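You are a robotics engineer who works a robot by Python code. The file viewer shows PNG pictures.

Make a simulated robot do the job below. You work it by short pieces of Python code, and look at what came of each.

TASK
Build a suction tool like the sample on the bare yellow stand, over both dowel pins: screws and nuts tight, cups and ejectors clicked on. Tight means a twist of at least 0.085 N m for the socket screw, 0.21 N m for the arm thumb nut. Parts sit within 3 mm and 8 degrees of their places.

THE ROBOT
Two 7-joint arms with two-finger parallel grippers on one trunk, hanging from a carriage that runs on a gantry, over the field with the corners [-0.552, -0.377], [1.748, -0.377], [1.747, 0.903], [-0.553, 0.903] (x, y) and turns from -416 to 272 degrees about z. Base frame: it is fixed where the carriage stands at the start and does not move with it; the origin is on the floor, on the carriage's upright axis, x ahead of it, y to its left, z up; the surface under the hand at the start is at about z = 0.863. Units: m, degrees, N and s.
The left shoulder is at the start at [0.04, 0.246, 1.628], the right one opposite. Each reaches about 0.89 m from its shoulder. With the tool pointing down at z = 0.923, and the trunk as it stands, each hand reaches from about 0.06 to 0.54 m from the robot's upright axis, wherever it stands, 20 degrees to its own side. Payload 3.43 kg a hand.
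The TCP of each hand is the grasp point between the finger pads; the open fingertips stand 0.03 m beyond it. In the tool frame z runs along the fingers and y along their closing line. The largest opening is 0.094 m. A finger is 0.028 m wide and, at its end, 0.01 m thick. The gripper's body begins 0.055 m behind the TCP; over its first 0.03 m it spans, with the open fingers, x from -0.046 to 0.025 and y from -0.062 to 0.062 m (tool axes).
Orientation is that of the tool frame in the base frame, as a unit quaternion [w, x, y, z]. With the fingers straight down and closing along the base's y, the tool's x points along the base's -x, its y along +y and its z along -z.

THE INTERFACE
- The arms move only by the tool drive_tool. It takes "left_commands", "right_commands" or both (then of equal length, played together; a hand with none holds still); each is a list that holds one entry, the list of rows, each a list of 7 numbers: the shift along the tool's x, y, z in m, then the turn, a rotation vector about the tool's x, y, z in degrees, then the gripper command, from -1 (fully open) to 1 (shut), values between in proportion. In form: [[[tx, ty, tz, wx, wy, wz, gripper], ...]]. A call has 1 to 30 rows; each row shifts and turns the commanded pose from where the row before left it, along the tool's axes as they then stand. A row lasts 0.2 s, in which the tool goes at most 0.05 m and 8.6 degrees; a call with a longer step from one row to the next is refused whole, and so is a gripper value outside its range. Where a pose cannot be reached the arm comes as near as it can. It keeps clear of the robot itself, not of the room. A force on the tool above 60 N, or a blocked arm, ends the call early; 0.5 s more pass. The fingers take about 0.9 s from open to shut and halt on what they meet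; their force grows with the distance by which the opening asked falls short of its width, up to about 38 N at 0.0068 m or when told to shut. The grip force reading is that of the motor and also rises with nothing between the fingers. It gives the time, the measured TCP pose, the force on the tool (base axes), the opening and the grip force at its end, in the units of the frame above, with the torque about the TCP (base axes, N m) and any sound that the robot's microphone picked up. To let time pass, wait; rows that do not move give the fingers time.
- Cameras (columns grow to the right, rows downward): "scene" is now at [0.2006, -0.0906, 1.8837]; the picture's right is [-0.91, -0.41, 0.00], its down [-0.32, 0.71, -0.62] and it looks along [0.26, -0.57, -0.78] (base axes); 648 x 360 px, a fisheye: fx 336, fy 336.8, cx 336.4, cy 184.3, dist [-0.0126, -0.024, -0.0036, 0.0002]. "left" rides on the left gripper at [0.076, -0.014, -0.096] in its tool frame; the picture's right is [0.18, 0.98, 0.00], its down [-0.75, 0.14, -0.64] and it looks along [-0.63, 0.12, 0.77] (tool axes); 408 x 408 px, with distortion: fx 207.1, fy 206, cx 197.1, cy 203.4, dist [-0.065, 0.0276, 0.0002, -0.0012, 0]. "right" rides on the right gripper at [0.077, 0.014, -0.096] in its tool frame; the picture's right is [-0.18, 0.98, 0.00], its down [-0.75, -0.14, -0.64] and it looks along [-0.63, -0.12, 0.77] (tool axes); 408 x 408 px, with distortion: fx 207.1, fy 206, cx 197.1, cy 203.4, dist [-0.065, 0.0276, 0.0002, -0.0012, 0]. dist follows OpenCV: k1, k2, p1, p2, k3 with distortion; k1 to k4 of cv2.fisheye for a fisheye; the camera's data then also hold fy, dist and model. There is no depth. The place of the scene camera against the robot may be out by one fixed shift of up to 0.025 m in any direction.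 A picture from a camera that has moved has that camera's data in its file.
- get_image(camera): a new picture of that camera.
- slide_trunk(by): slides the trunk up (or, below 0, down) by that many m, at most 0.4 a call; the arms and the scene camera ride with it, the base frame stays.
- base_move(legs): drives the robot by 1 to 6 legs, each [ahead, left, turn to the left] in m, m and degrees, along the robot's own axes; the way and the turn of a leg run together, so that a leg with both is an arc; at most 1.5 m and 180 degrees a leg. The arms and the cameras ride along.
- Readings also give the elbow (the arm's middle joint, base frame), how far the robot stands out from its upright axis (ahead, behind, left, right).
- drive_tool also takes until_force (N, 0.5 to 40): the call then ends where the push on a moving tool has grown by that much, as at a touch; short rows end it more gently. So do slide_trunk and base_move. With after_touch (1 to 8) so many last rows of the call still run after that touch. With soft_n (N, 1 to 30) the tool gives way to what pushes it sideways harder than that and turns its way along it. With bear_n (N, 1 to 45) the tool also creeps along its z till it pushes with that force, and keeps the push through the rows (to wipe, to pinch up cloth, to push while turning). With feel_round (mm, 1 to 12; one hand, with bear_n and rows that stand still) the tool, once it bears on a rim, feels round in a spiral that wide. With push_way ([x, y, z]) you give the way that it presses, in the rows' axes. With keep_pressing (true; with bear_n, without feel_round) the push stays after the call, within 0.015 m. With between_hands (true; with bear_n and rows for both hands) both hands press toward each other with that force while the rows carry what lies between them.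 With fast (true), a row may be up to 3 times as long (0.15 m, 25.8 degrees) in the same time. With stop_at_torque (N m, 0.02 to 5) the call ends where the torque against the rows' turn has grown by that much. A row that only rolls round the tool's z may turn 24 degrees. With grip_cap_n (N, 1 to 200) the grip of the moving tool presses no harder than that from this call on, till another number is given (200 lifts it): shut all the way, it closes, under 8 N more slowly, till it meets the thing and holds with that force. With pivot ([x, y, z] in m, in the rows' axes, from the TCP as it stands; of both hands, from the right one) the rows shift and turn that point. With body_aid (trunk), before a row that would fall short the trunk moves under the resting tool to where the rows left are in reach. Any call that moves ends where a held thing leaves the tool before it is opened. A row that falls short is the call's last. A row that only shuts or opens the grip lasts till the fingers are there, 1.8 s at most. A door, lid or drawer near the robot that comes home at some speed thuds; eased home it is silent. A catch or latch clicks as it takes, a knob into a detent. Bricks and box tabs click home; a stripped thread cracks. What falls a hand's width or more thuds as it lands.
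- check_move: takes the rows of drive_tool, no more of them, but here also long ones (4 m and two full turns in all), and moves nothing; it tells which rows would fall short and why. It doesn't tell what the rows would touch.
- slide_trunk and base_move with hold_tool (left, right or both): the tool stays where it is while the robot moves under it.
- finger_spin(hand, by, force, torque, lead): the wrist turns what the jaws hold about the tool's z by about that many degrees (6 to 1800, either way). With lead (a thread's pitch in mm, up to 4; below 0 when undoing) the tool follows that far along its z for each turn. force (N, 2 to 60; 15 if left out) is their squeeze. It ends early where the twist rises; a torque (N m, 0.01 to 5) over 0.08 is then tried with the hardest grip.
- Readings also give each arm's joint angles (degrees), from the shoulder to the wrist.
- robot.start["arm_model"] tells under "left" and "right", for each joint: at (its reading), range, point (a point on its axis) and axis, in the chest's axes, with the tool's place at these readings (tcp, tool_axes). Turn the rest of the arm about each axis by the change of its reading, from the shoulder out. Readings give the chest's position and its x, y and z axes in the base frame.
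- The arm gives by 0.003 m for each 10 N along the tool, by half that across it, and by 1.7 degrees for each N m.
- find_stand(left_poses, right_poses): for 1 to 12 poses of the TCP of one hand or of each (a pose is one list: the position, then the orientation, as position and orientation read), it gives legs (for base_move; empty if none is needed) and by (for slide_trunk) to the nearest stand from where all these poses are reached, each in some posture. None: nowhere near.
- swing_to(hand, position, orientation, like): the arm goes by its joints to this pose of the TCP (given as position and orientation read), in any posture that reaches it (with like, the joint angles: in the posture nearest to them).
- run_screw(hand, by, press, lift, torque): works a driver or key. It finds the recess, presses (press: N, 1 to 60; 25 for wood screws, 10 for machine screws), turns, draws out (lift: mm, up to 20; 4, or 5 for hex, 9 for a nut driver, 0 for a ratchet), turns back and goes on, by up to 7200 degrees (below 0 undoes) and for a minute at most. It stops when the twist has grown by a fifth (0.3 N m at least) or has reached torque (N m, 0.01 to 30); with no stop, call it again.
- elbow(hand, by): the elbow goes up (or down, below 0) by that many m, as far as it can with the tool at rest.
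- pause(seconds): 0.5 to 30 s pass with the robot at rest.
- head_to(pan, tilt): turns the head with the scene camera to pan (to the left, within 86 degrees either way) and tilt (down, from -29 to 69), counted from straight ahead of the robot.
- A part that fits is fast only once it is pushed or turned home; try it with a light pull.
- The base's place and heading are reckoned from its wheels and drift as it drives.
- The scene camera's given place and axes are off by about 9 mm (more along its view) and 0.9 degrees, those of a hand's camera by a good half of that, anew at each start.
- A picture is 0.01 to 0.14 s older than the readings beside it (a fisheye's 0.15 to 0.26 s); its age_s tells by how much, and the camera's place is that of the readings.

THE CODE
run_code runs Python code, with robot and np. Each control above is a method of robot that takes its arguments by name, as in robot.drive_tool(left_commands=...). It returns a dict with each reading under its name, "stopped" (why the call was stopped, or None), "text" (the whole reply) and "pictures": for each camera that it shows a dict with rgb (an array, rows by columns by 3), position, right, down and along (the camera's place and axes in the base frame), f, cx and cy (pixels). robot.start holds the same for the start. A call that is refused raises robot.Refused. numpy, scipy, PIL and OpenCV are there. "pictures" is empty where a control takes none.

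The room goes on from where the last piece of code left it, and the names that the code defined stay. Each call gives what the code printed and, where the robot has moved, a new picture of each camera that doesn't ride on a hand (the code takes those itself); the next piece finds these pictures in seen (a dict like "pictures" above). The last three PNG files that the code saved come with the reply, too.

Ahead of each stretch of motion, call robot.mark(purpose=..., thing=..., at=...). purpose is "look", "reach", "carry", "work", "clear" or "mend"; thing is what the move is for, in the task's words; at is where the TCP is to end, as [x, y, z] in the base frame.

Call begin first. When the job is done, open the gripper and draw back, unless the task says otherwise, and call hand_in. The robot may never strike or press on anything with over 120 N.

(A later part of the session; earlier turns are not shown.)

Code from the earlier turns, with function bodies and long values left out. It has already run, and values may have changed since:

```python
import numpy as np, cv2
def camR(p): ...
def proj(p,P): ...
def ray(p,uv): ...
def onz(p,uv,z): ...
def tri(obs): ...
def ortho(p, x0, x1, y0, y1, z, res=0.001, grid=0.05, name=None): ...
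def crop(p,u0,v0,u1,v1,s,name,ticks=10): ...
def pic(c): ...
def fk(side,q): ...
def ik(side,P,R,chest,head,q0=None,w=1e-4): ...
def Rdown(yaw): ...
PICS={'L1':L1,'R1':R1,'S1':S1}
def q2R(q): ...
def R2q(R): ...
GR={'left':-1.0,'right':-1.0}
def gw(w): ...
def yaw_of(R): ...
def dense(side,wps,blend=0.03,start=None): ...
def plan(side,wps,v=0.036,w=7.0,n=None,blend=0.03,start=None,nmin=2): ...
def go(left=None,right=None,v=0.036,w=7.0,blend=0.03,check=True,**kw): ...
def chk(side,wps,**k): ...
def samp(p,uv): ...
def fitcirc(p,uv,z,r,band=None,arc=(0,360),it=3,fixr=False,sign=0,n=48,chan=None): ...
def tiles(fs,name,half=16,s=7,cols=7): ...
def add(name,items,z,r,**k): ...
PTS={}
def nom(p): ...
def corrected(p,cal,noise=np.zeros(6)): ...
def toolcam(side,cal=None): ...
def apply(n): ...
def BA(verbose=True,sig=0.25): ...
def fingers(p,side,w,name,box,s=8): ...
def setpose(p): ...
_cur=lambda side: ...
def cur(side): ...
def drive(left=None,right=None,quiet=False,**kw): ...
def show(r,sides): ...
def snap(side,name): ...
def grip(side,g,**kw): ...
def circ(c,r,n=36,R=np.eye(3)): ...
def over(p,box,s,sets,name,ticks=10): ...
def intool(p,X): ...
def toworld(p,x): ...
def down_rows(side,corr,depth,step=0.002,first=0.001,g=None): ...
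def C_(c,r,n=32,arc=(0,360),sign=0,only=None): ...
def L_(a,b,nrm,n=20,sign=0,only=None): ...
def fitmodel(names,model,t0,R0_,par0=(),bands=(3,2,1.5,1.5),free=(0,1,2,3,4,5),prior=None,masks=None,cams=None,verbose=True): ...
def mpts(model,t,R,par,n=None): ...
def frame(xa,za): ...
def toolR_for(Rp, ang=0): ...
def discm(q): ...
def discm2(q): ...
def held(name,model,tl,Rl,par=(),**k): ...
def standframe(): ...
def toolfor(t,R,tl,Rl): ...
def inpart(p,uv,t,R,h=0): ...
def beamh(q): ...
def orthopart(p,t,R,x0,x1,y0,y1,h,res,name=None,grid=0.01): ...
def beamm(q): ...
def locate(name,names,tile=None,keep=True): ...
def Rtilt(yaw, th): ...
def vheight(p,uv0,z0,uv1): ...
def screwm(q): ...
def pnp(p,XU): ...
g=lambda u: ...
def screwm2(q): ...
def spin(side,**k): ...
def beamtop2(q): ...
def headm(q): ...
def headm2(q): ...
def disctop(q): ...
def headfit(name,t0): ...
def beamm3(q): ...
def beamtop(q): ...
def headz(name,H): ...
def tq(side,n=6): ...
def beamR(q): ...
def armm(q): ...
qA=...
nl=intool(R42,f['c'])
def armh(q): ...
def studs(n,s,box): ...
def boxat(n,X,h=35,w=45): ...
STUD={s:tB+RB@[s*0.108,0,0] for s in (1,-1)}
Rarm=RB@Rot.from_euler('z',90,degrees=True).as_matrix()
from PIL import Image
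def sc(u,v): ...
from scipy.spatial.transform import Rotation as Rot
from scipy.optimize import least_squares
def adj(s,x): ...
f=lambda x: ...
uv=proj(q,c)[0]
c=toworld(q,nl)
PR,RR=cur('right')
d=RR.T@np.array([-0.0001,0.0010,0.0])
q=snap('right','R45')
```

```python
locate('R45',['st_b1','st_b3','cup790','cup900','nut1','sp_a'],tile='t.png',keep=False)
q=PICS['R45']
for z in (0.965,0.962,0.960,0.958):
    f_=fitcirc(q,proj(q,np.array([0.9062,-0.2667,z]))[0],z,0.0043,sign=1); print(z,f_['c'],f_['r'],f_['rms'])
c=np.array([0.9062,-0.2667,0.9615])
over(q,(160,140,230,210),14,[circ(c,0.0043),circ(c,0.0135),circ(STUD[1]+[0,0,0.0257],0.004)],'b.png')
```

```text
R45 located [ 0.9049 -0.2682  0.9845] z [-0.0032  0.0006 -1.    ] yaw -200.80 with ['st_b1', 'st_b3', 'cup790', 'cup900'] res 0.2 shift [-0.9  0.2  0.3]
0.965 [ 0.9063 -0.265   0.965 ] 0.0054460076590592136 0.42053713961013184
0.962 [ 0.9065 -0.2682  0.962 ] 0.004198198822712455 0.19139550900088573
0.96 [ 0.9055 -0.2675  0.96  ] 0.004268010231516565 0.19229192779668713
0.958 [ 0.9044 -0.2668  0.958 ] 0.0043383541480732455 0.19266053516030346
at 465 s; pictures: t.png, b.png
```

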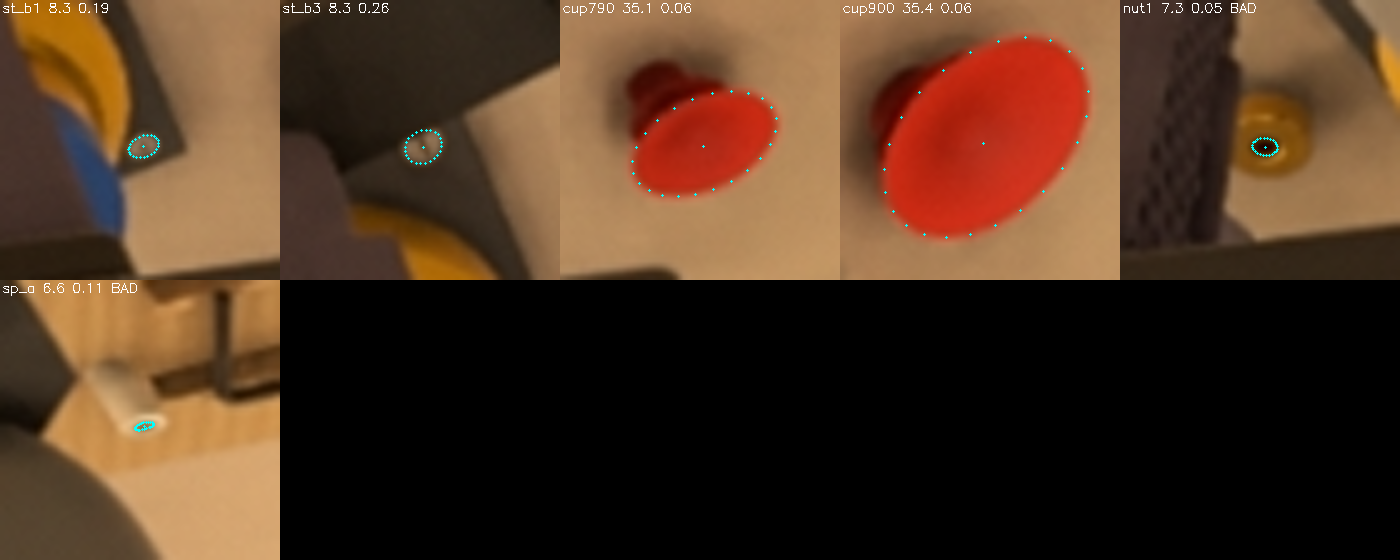

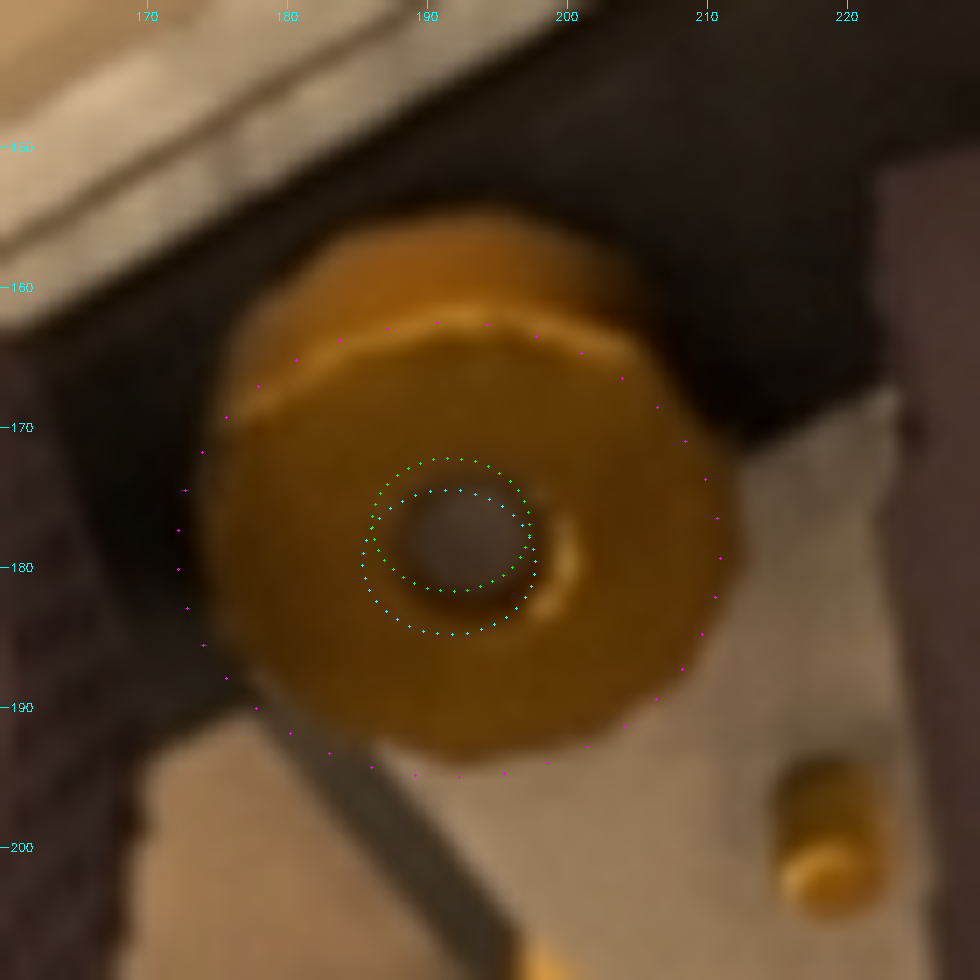

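```python
PR,RR=cur('right')
d=RR.T@np.array([0.0012,0.0009,0.0])
drive(right=[[d[0],d[1],d[2],0,0,0,GR['right']]])
r=spin('right',by=1800,force=15,torque=0.3,lead=1.0)
print(r['text'][:600])
q=snap('right','R46')
Image.fromarray(q['rgb']).resize((1020,1020),Image.LANCZOS).save('a.png')
```

```text
t=465.2 right P [0.9063, -0.267, 0.9841] yaw -200.8 z-axis [-0.002  0.    -1.   ] F [-0.8, -0.7, -0.4] T [-0.03, 0.01, -0.01] w 0.0416 gf 0.0 q [2.5, -5.7, -50.6, 82.0, 43.4, -87.3, 117.3]
t=540.2 right P [0.9046, -0.2688, 0.9831] yaw -137.3 z-axis [ 0.001  0.003 -1.   ] F [0.4, 0.2, -0.1] T [0.01, 0.02, 0.04] w 0.0413 gf 0.1 q [1.9, -2.1, -44.5, 85.3, 1.8, -88.1, 89.3]
  stopped: the twist at the wrist rose to the torque asked for | ['fingers rolled: 833.0', 'strokes: 7', 'stopped: the twist at the wrist rose to the torque asked for']
time_s: 540.2
left_position: [1.3162, -0.2806, 0.9468]
left_orientation: [0.002, 0.865, 0.501, 0.005]
left_wrist_force: [1.0, -0.1, -0.1]
left_mean force: [0.22, -0.11, -0.23]
left_torque: [0.02, -0.03, 0.0]
left_grip_width: 0.0503
left_finger_force: 0.0
left_joint angles: [-5.0, 3.5, 35.1, 84.8, -35.2, -81.0, -28.9]
left_elbow: [1.1534, 0.0184, 1.2171]
right_position: [0.9046, -0.2688, 0.9831]
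right_orientation: [-0.001, 0.932, 0.364, 0.001]
right_wrist_force: [0.4, 0.2, -0.1]
right_mean force: [-0.06, -0.28, -0.01]
right_torque: [0.01, 0.02, 0.04]
right_grip_width: 0.0413
right_finger_force:
R46 pose [ 0.9064 -0.269   0.9821] yaw -137.38 z [ 0.0012  0.0003 -1.    ]
at 540 s; pictures: scene, a.png
```

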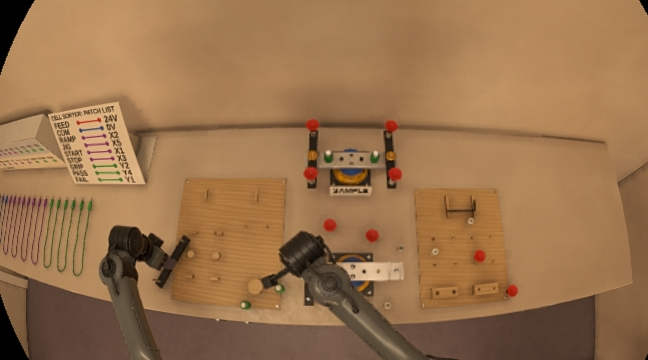

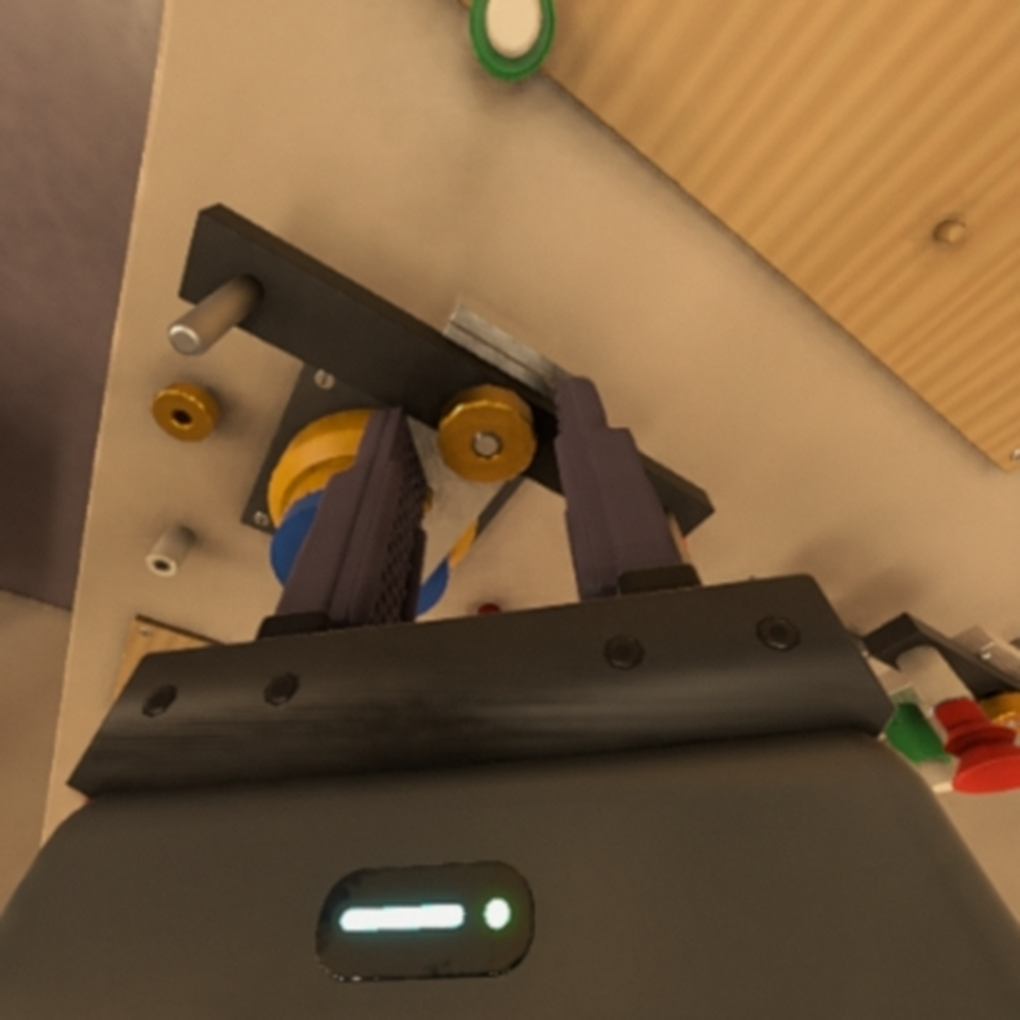

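```python
locate('R46',['st_b2','st_b4','nut1','sp_d'],tile='t.png',keep=False)
q=PICS['R46']
for z in (0.960,0.958):
    f_=fitcirc(q,proj(q,np.array([0.9062,-0.2667,z]))[0],z,0.0043,sign=1); print(z,f_['c'],f_['r'],f_['rms'])
for k in (0,1,2,3):
    try:
        m=armm(np.ones(k)*0.01); print(k,len(m)); break
    except Exception as e: print(k,e)
print([ (k,type(v)) for k,v in m[0].items()] if isinstance(m[0],dict) else m[0])
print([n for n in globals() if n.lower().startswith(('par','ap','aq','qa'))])
for e in m: 
    print({k:(np.round(v[[0,-1]],4).tolist() if isinstance(v,np.ndarray) and v.ndim==2 else v) for k,v in e.items()} if isinstance(e,dict) else [ (np.round(v[[0,-1]],4).tolist() if isinstance(v,np.ndarray) and v.ndim==2 else v) for v in e])
```

```text
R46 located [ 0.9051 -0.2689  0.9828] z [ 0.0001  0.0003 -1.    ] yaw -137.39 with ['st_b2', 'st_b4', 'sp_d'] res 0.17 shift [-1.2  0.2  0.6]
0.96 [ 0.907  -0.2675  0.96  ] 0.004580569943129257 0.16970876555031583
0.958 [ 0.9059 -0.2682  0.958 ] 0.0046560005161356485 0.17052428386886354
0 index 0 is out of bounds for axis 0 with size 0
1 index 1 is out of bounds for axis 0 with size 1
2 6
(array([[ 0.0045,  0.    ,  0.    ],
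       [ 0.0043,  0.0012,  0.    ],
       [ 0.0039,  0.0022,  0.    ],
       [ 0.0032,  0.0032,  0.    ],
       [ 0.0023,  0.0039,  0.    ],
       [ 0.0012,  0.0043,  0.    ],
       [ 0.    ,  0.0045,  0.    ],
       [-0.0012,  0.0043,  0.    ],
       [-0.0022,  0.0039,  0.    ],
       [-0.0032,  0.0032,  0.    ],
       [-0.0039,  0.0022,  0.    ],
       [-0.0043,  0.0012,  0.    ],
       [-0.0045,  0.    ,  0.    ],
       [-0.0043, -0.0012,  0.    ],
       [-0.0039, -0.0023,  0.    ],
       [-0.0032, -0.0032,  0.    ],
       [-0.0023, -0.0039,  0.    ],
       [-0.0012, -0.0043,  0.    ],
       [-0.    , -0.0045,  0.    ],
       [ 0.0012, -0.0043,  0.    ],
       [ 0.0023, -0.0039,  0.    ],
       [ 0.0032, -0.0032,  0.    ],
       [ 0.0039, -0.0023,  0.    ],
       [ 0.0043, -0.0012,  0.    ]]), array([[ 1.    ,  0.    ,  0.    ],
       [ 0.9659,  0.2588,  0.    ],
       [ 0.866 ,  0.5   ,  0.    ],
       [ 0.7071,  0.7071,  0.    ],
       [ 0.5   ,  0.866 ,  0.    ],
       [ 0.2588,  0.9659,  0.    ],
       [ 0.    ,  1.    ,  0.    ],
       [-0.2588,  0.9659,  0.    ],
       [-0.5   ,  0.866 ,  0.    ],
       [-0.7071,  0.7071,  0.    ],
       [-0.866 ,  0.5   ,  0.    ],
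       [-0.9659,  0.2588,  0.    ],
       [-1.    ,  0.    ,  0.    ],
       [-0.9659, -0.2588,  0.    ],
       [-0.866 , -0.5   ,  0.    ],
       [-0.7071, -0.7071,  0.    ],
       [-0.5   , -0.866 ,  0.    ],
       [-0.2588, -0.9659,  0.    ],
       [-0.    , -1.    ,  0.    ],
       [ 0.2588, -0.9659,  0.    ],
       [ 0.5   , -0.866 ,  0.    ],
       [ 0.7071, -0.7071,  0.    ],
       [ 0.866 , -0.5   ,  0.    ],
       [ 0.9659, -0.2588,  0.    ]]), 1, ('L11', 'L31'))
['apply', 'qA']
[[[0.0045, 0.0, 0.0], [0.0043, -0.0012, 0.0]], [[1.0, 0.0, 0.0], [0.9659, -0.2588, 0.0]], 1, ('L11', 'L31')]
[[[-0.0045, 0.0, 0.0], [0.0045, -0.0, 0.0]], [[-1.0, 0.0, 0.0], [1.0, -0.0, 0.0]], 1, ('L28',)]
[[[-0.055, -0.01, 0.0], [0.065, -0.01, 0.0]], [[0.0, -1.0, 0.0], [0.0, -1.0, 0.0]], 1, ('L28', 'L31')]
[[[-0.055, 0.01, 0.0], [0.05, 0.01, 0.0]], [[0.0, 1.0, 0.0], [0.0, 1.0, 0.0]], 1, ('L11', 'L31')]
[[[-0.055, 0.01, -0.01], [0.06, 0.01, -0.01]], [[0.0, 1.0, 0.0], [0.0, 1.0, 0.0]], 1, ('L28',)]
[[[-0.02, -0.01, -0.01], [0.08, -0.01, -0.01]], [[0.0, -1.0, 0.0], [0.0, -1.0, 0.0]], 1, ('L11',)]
at 540 s; pictures: t.png
```

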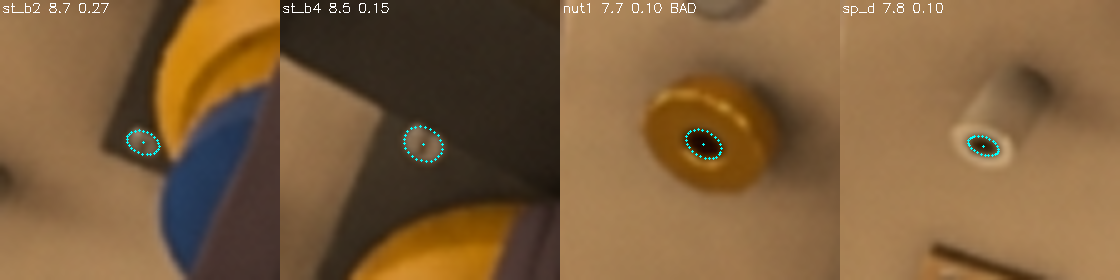

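```python
print(qA)
def armwire(t,R,hl=0.088,hw=0.01175,h=0.012,px=0.072,ph=0.037):
    S=[]
    ln=lambda a,b,n=30:np.linspace(a,b,n)
    for z in (0,-h):
        P=np.vstack([ln([-hl,-hw,z],[hl,-hw,z]),ln([-hl,hw,z],[hl,hw,z]),ln([hl,-hw,z],[hl,hw,z],6),ln([-hl,-hw,z],[-hl,hw,z],6)])
        S.append(t+P@R.T)
    S.append(np.vstack([circ(t+R@np.array([s*px,0,z]),rr,n=16,R=R) for s in (-1,1) for z,rr in ((0,0.004),(ph,0.003),(ph-0.001,0.004))]+[circ(t,0.0045,n=16,R=R)]))
    return S
tA=STUD[1]+[0,0,0.012]
over(PICS['R46'],(50,70,300,230),5,armwire(tA,Rarm),'a.png',ticks=20)
over(PICS['R45'],(90,70,330,250),5,armwire(tA,Rarm),'b.png',ticks=20)
over(PICS['R44'],(130,5,240,250),5,armwire(tA,Rarm),'c.png',ticks=20)
```

```text
[0.0117 0.0124]
at 540 s; pictures: a.png, b.png, c.png
```

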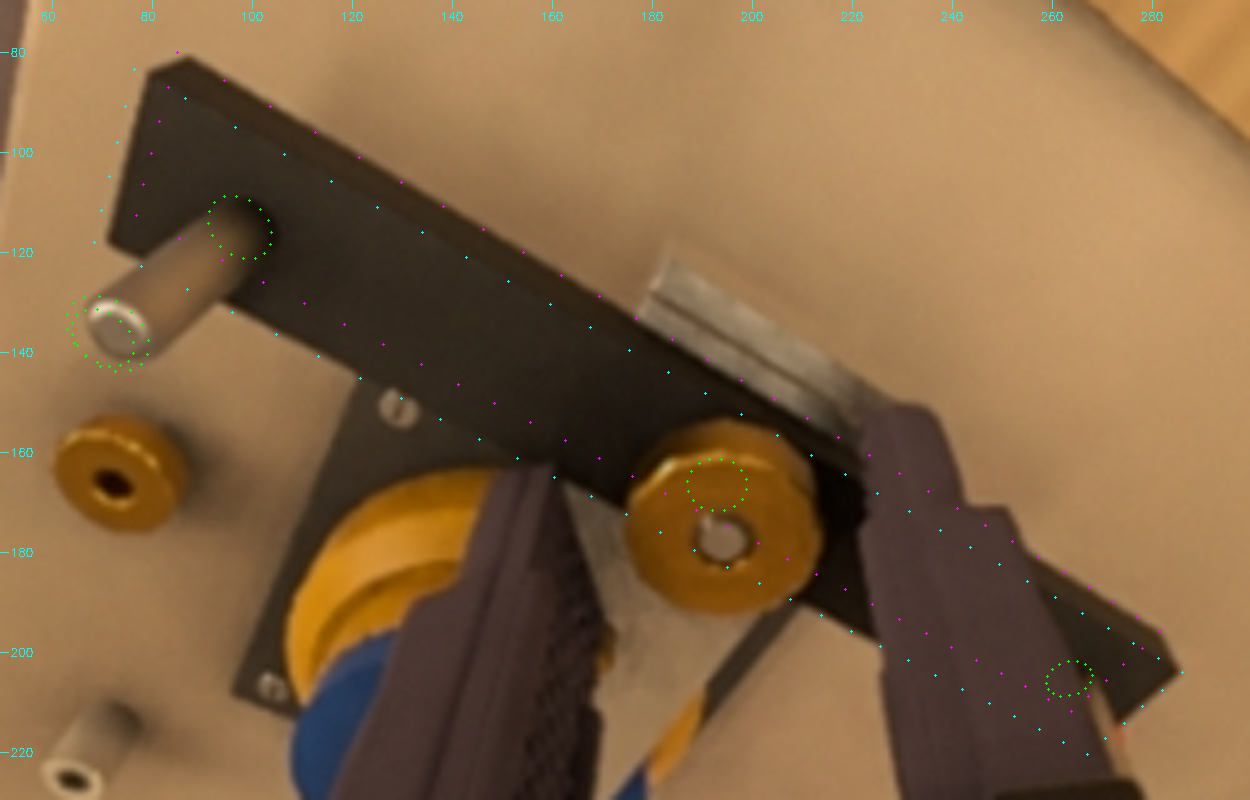

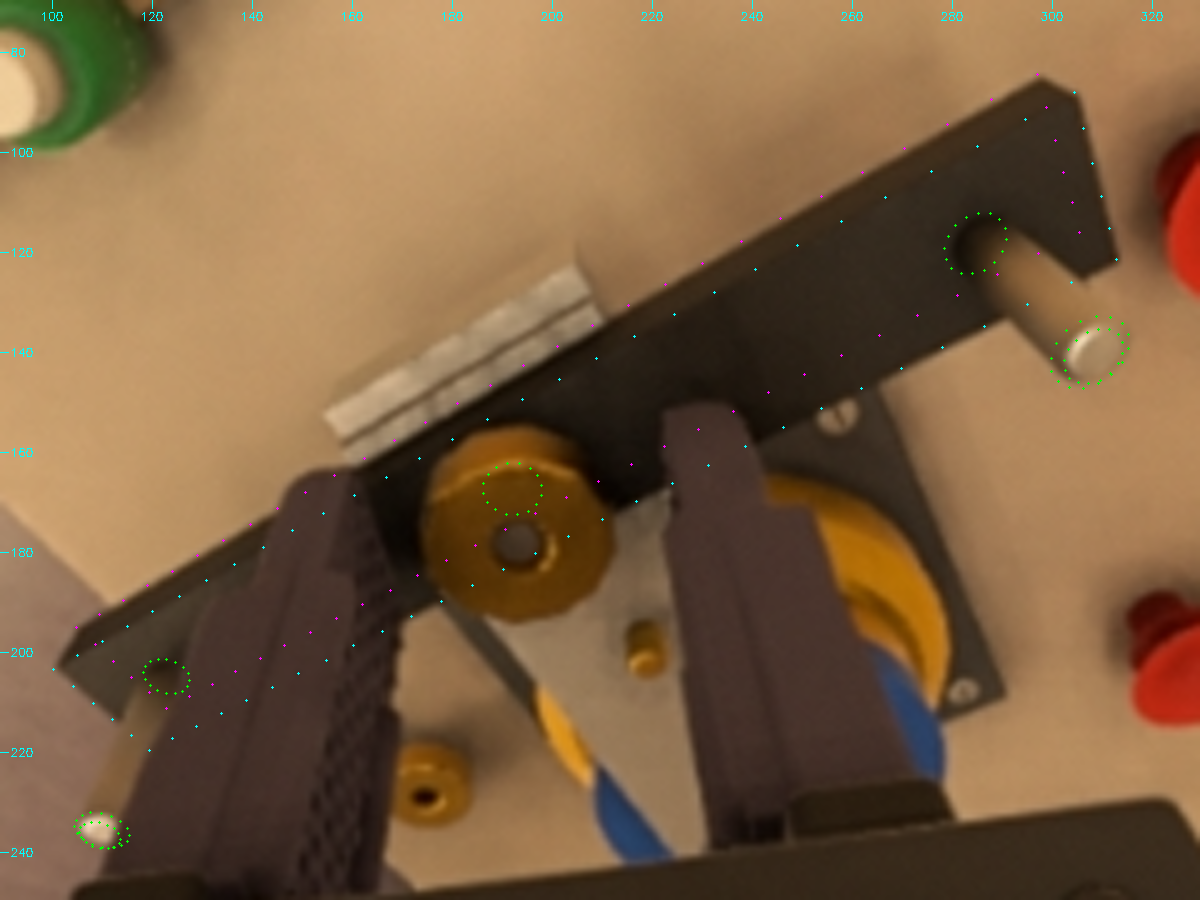

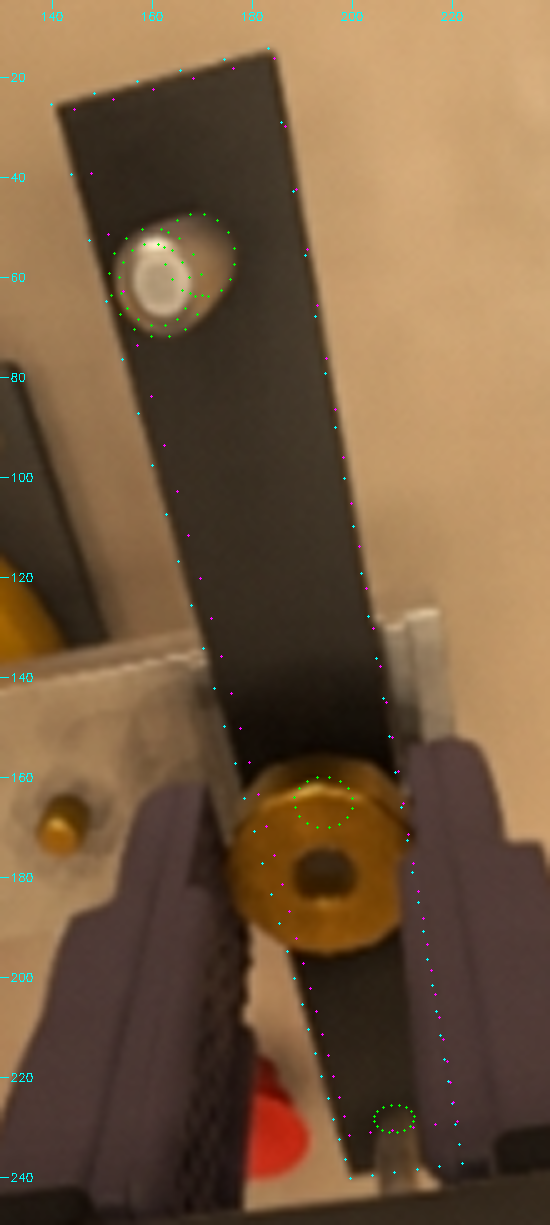

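```python
p=PICS['L37']
def px(u,v,s=2.5): return np.array([(u+0.5)/s-0.5,(v+0.5)/s-0.5])
hl,hw,ph=0.0875,0.01175,0.037
ob=[([hl,hw,0],px(532,50)),([hl,-hw,0],px(619,75)),([-hl,hw,0],px(441,560)),([-hl,-hw,0],px(494,563)),([0,0,0],px(507,377)),([0.072,0,ph],px(594,136)),([-0.072,0,ph],px(479,598))]
def poseB(x): return x[:3],Rot.from_rotvec(x[3:]).as_matrix()
def f(x):
    t,R=poseB(x); return np.concatenate([proj(p,t+R@np.array(a))[0]-uv for a,uv in ob])
o=least_squares(f,np.array([1.3154,-0.2782,0.876,0,0,np.radians(60)])); tb,Rb=poseB(o.x); print(tb,Rb,o.fun.round(1))
for sx in (1,-1):
    for sy in (1,-1): print(sx,sy,tb+Rb@np.array([sx*hl,sy*hw,-0.012]))
over(p,(160,10,270,250),5,armwire(tb,Rb,hl=hl),'a.png',ticks=20)
```

```text
[ 1.3201 -0.2785  0.8755] [[ 0.5002 -0.8605  0.0962]
 [ 0.864   0.5033  0.0094]
 [-0.0566  0.0784  0.9953]] [-0.   0.2 -0.1 -0.2  0.1 -0.4 -0.3  0.1  0.2  0.2  0.1 -0.1  0.   0.2]
1 1 [ 1.3526 -0.1971  0.8595]
1 -1 [ 1.3728 -0.2089  0.8577]
-1 1 [ 1.2651 -0.3483  0.8694]
-1 -1 [ 1.2853 -0.3601  0.8676]
at 540 s; pictures: a.png
```

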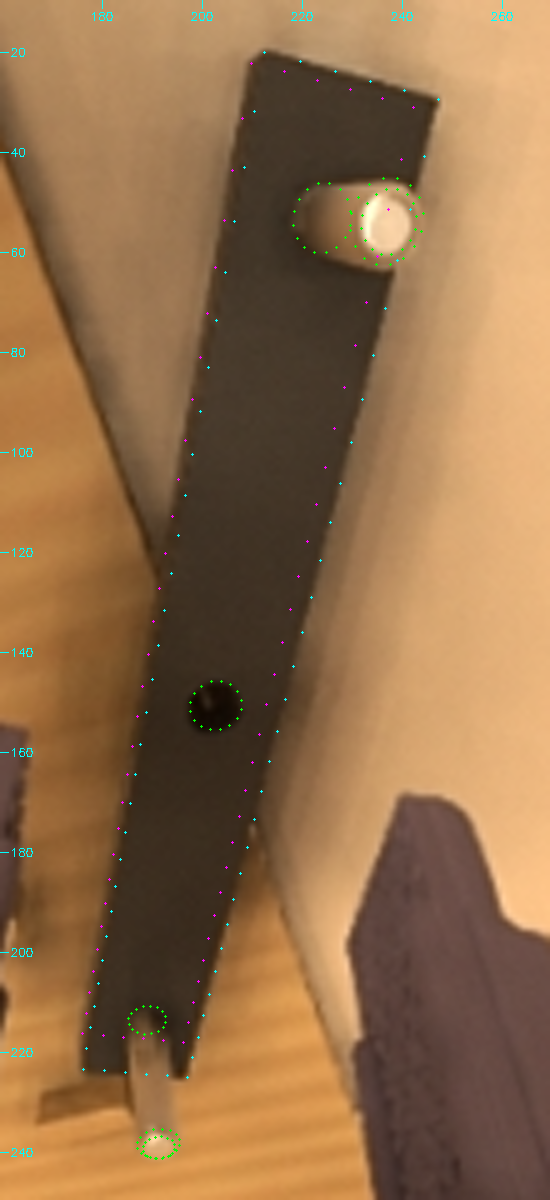

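```python
Rg=Rb@np.diag([1,-1,-1.]); Pg=tb-Rg@np.array([0,0,0.0247]); print(Pg,Rg)
PR,RR=cur('right')
Pd=PTS['sp_d']
robot.mark(purpose='reach',thing='second arm (left hand); white spacer (right hand)',at=list(map(float,Pg)))
wl=[(Pg-Rg[:,2]*0.022,Rg,gw(0.042)),(Pg,Rg,gw(0.042))]
wr=[(PR+[0,0,0.04],RR),(np.array([0.78,-0.20,1.015]),Rdown(-105),gw(0.034)),(np.array([Pd[0],Pd[1],0.965]),Rdown(-90),gw(0.034)),(np.array([Pd[0],Pd[1],0.925]),Rdown(-90),gw(0.034))]
go(left=wl,right=wr,blend=0.015)
p=snap('left','L38'); q=snap('right','R47')
over(p,(140,0,290,260),4,armwire(tb,Rb,hl=hl),'a.png',ticks=20)
Image.fromarray(q['rgb']).resize((1020,1020),Image.LANCZOS).save('b.png')
```

```text
[ 1.3225 -0.2783  0.9001] [[ 0.5002  0.8605 -0.0962]
 [ 0.864  -0.5033 -0.0094]
 [-0.0566 -0.0784 -0.9953]]
t=543.0 left P [1.3226, -0.2777, 0.8992] yaw -120.4 z-axis [-0.091 -0.011 -0.996] F [0.1, 0.0, -1.0] T [-0.01, 0.0, -0.01] w 0.0422 gf 0.1 q [-1.1, 5.5, 38.8, 71.5, -36.2, -73.9, -33.4]
t=543.0 right P [0.7028, -0.1788, 0.9242] yaw -89.6 z-axis [ 0.001 -0.001 -1.   ] F [-0.4, -0.2, 0.8] T [-0.05, -0.02, 0.01] w 0.0343 gf 0.0 q [-21.4, 15.2, -21.2, 101.2, -20.7, -74.6, 44.1]
L38 pose [ 1.3225 -0.2787  0.9017] yaw -120.31 z [-0.09   -0.0103 -0.9959]
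R47 pose [ 0.7023 -0.1799  0.9251] yaw -89.56 z [-0.0008 -0.0015 -1.    ]
at 543 s; pictures: scene, a.png, b.png
```

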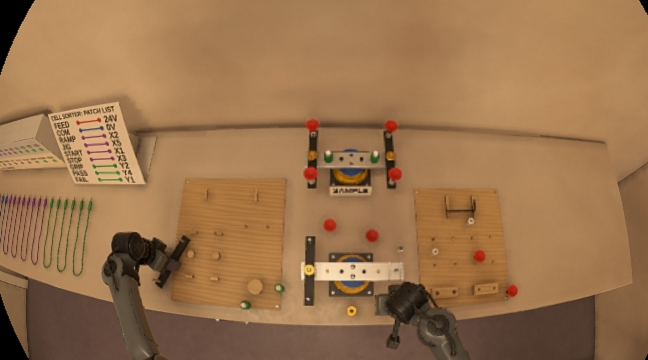

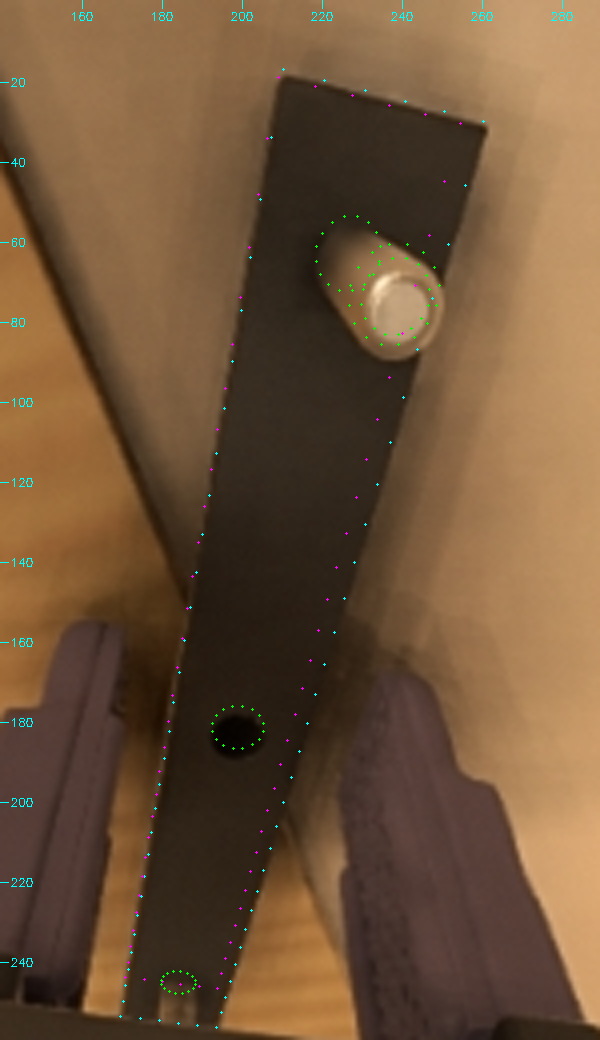

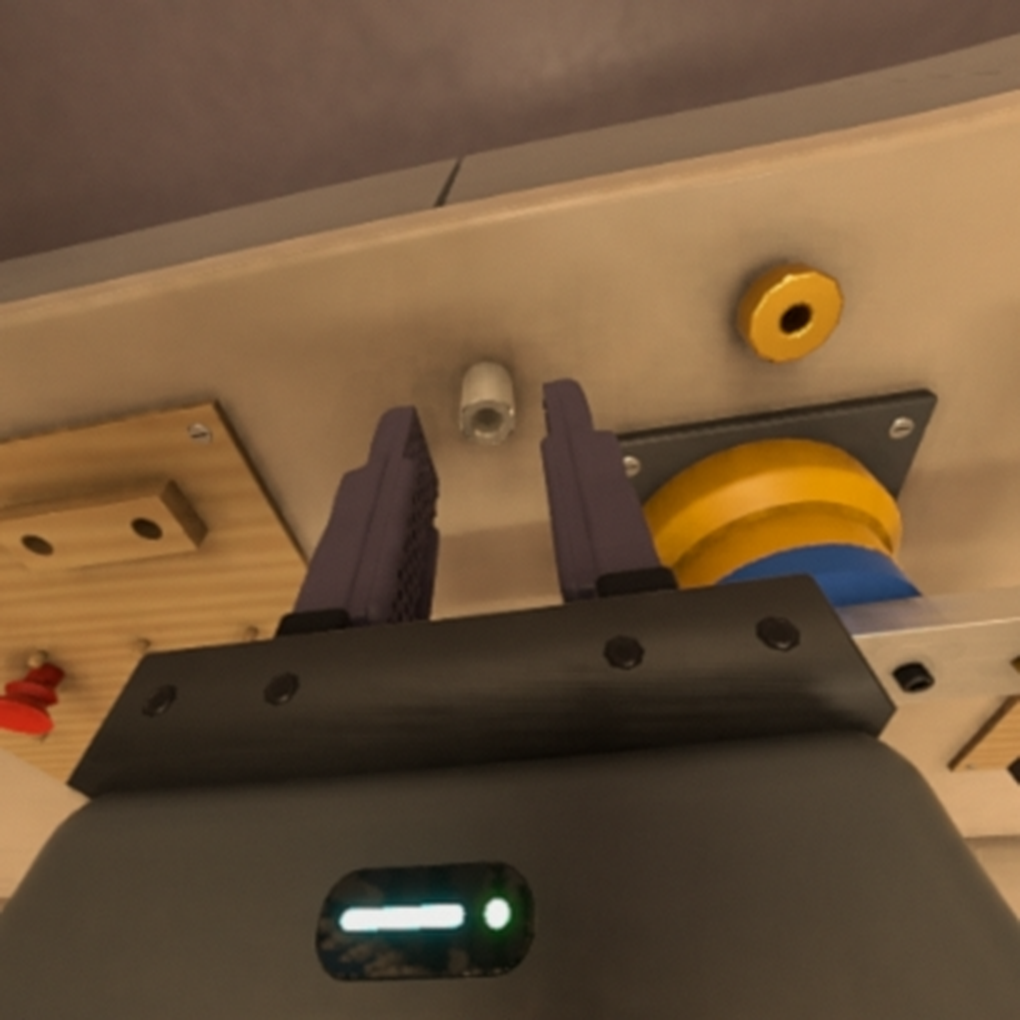

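```python
locate('R47',['st_b4','nut1','blkh1','blkh2','sp_d'],tile='t.png',keep=False)
q=PICS['R47']
def fc(p,c,r,sign=1,**k):
    f_=fitcirc(p,proj(p,np.array(c))[0],c[2],r,sign=sign,**k); return f_['c'],float(f_['r']),float(f_['rms'])
c,r_,rm=fc(q,PTS['sp_d'],0.0043); print(c,r_,rm,intool(q,c))
def cylwire(t,ax,rs):
    R=frame(np.array([1.,0,0]),np.array(ax,float))
    return [circ(t-np.array(ax)*h,r,n=24,R=R) for h,r in rs]
over(q,(175,135,215,190),16,cylwire(c,[0,0,1],[(0,0.0043),(0,0.008),(0.026,0.008)]),'b.png')
```

```text
R47 located [ 0.7031 -0.1789  0.925 ] z [ 0.0024 -0.0011 -1.    ] yaw -89.55 with ['st_b4', 'nut1', 'blkh1', 'blkh2', 'sp_d'] res 0.56 shift [ 0.5  1.  -0. ]
[ 0.703  -0.1792  0.8841] 0.004384709018629252 0.19814987641840806 [-0.0003 -0.0002  0.0409]
at 543 s; pictures: t.png, b.png
```

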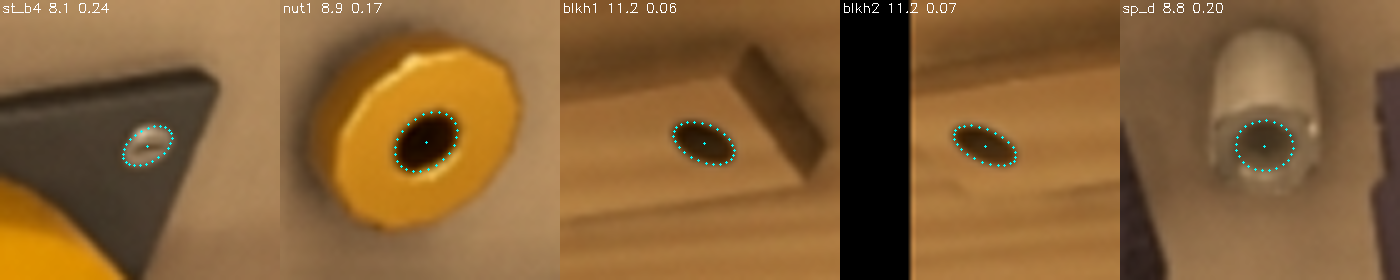

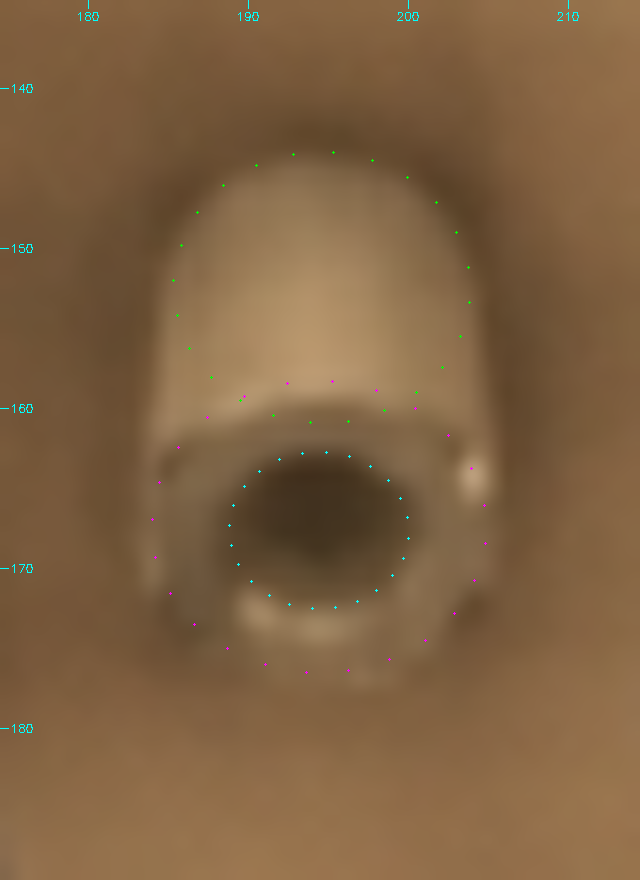

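```python
robot.mark(purpose='reach',thing='white spacer (right hand); second arm (left hand)',at=[0.703,-0.1792,0.9005])
rr=down_rows('right',np.array([-0.0002,-0.0003]),0.0245,step=0.008,first=0.004,g=gw(0.030))
drive(right=rr,quiet=True)
r=drive(left=[[0,0,0,0,0,0,1]],right=[[0,0,0,0,0,0,1]])
p=snap('left','L39'); q=snap('right','R48')
over(p,(140,0,290,260),4,armwire(tb,Rb,hl=hl),'a.png',ticks=20)
locate('R48',['st_b4','nut1','blkh1','blkh2'],keep=False)
c,r_,rm=fc(q,np.array([0.703,-0.1792,0.8841]),0.0043); sl=intool(q,c); print(c,r_,rm,sl)
over(q,(170,145,220,210),14,cylwire(c,[0,0,1],[(0,0.0043),(0,0.0085),(0.026,0.0085)]),'b.png')
```

```text
t=545.4 left P [1.3229, -0.2781, 0.8989] yaw -120.3 z-axis [-0.098 -0.01  -0.995] F [0.2, -0.9, 1.3] T [0.03, 0.01, 0.01] w 0.0232 gf 38.0 q [-0.7, 5.5, 39.3, 71.1, -36.5, -74.1, -33.6]
t=545.4 right P [0.7013, -0.1801, 0.9017] yaw -89.6 z-axis [ 0.001 -0.001 -1.   ] F [0.3, -0.9, -0.5] T [-0.02, -0.02, -0.02] w 0.0154 gf 37.7 q [-19.3, 16.0, -23.6, 96.2, -18.5, -71.0, 44.0]
L39 pose [ 1.3223 -0.2801  0.9002] yaw -120.16 z [-0.0982 -0.0108 -0.9951]
R48 pose [ 0.7023 -0.1795  0.902 ] yaw -89.61 z [-0.0015 -0.0024 -1.    ]
R48 located [ 0.7021 -0.18    0.9015] z [ 0.0005 -0.0037 -1.    ] yaw -89.61 with ['st_b4', 'nut1', 'blkh1'] res 0.54 shift [-0.3 -0.3 -0.6]
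[ 0.7026 -0.1793  0.8841] 0.004372567800088356 0.20762851363966608 [0.0007 0.0005 0.0174]
at 545 s; pictures: scene, a.png, b.png
```

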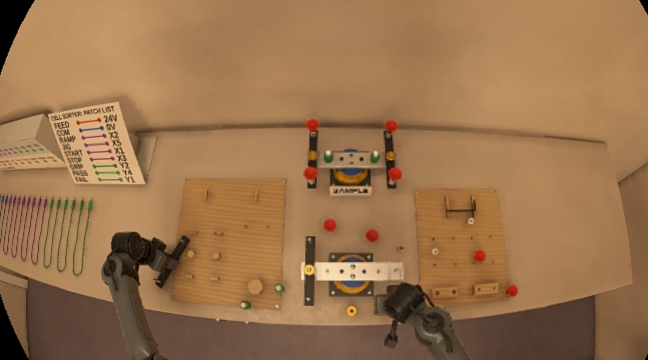

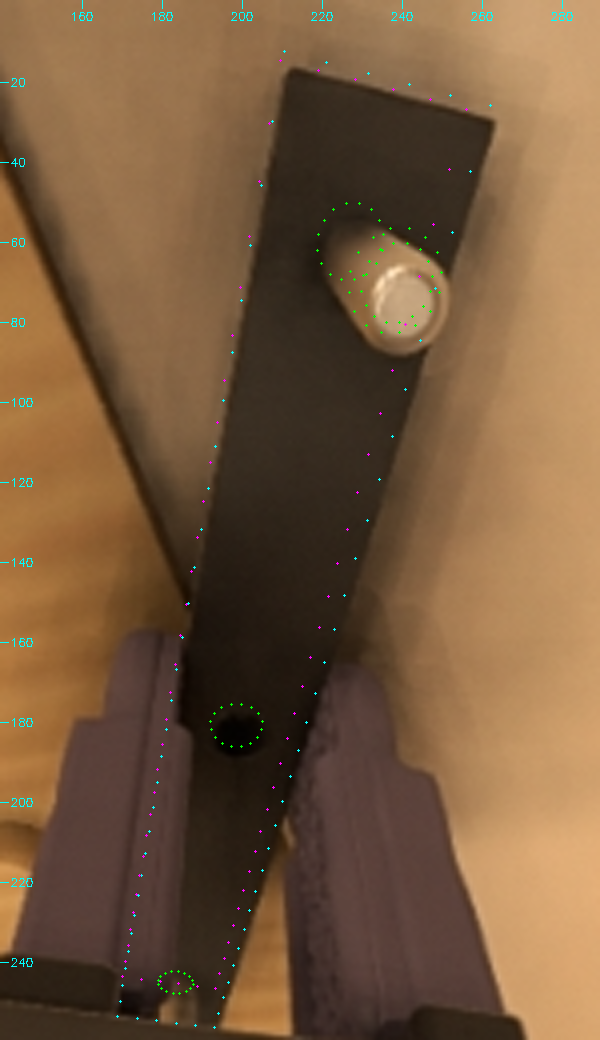

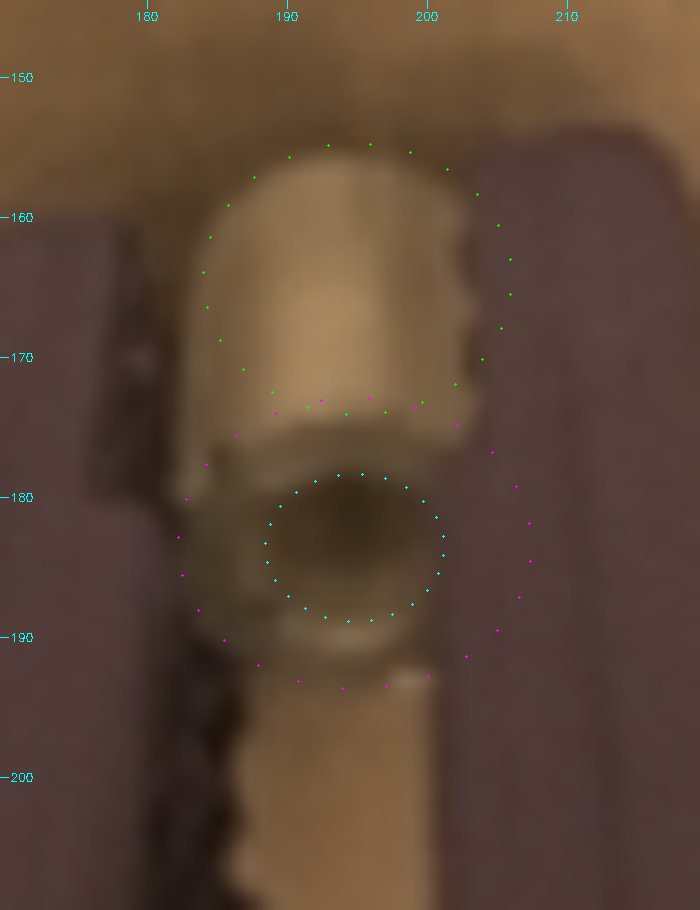

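```python
sl=np.array([0.0004,0.0004,0.0174])
PIN={('A','n'):tA+Rarm@np.array([0.072,0,0.037]),('A','f'):tA+Rarm@np.array([-0.072,0,0.037])}
print(PIN)
Rn=Rdown(-90)
Ph=PIN[('A','n')]+[0,0,0.026+0.004]-Rn@sl
robot.mark(purpose='carry',thing='spacer onto the near pin of the first arm',at=list(map(float,Ph-[0,0,0.041])))
PR,RR=cur('right')
go(right=[(PR+[0,0,0.05],RR),(np.array([0.80,-0.19,1.03]),Rn),(Ph+[-0.015,0,0.008],Rn),(Ph,Rn)],blend=0.02)
q=snap('right','R49')
Image.fromarray(q['rgb']).resize((1020,1020),Image.LANCZOS).save('a.png')
locate('R49',['st_b2','st_b4','nut1','cup790','sp_c'],tile='t.png',keep=False)
c=toworld(q,sl); print(c,c-PIN[('A','n')])
ax=-q['TR'][:,2]
over(q,(170,125,220,200),12,[np.vstack(cylwire(c,ax,[(0,0.0043),(0,0.0082),(0.026,0.0082)])),np.vstack(cylwire(PIN[('A','n')],[0,0,1],[(0,0.0025),(0.002,0.004),(0.037,0.004)]))],'b.png')
```

```text
{('A', 'n'): array([ 0.9064, -0.1947,  0.9813]), ('A', 'f'): array([ 0.906 , -0.3387,  0.9813])}
t=547.6 right P [0.9072, -0.1972, 1.0282] yaw -90.2 z-axis [ 0.     0.003 -1.   ] F [0.2, -0.6, -0.2] T [-0.01, -0.02, -0.02] w 0.0154 gf 38.0 q [-4.9, 2.8, -47.7, 101.2, -14.3, -96.2, 61.2]
R49 pose [ 0.907  -0.1959  1.0287] yaw -90.12 z [ 0.0012  0.005  -1.    ]
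R49 located [ 0.9067 -0.1971  1.029 ] z [ 0.0011  0.0038 -1.    ] yaw -90.10 with ['st_b2', 'st_b4', 'cup790'] res 0.15 shift [-0.3 -1.1  0.2]
[ 0.9071 -0.1967  1.0116] [ 0.0008 -0.0019  0.0302]
at 548 s; pictures: scene, a.png, t.png, b.png
```

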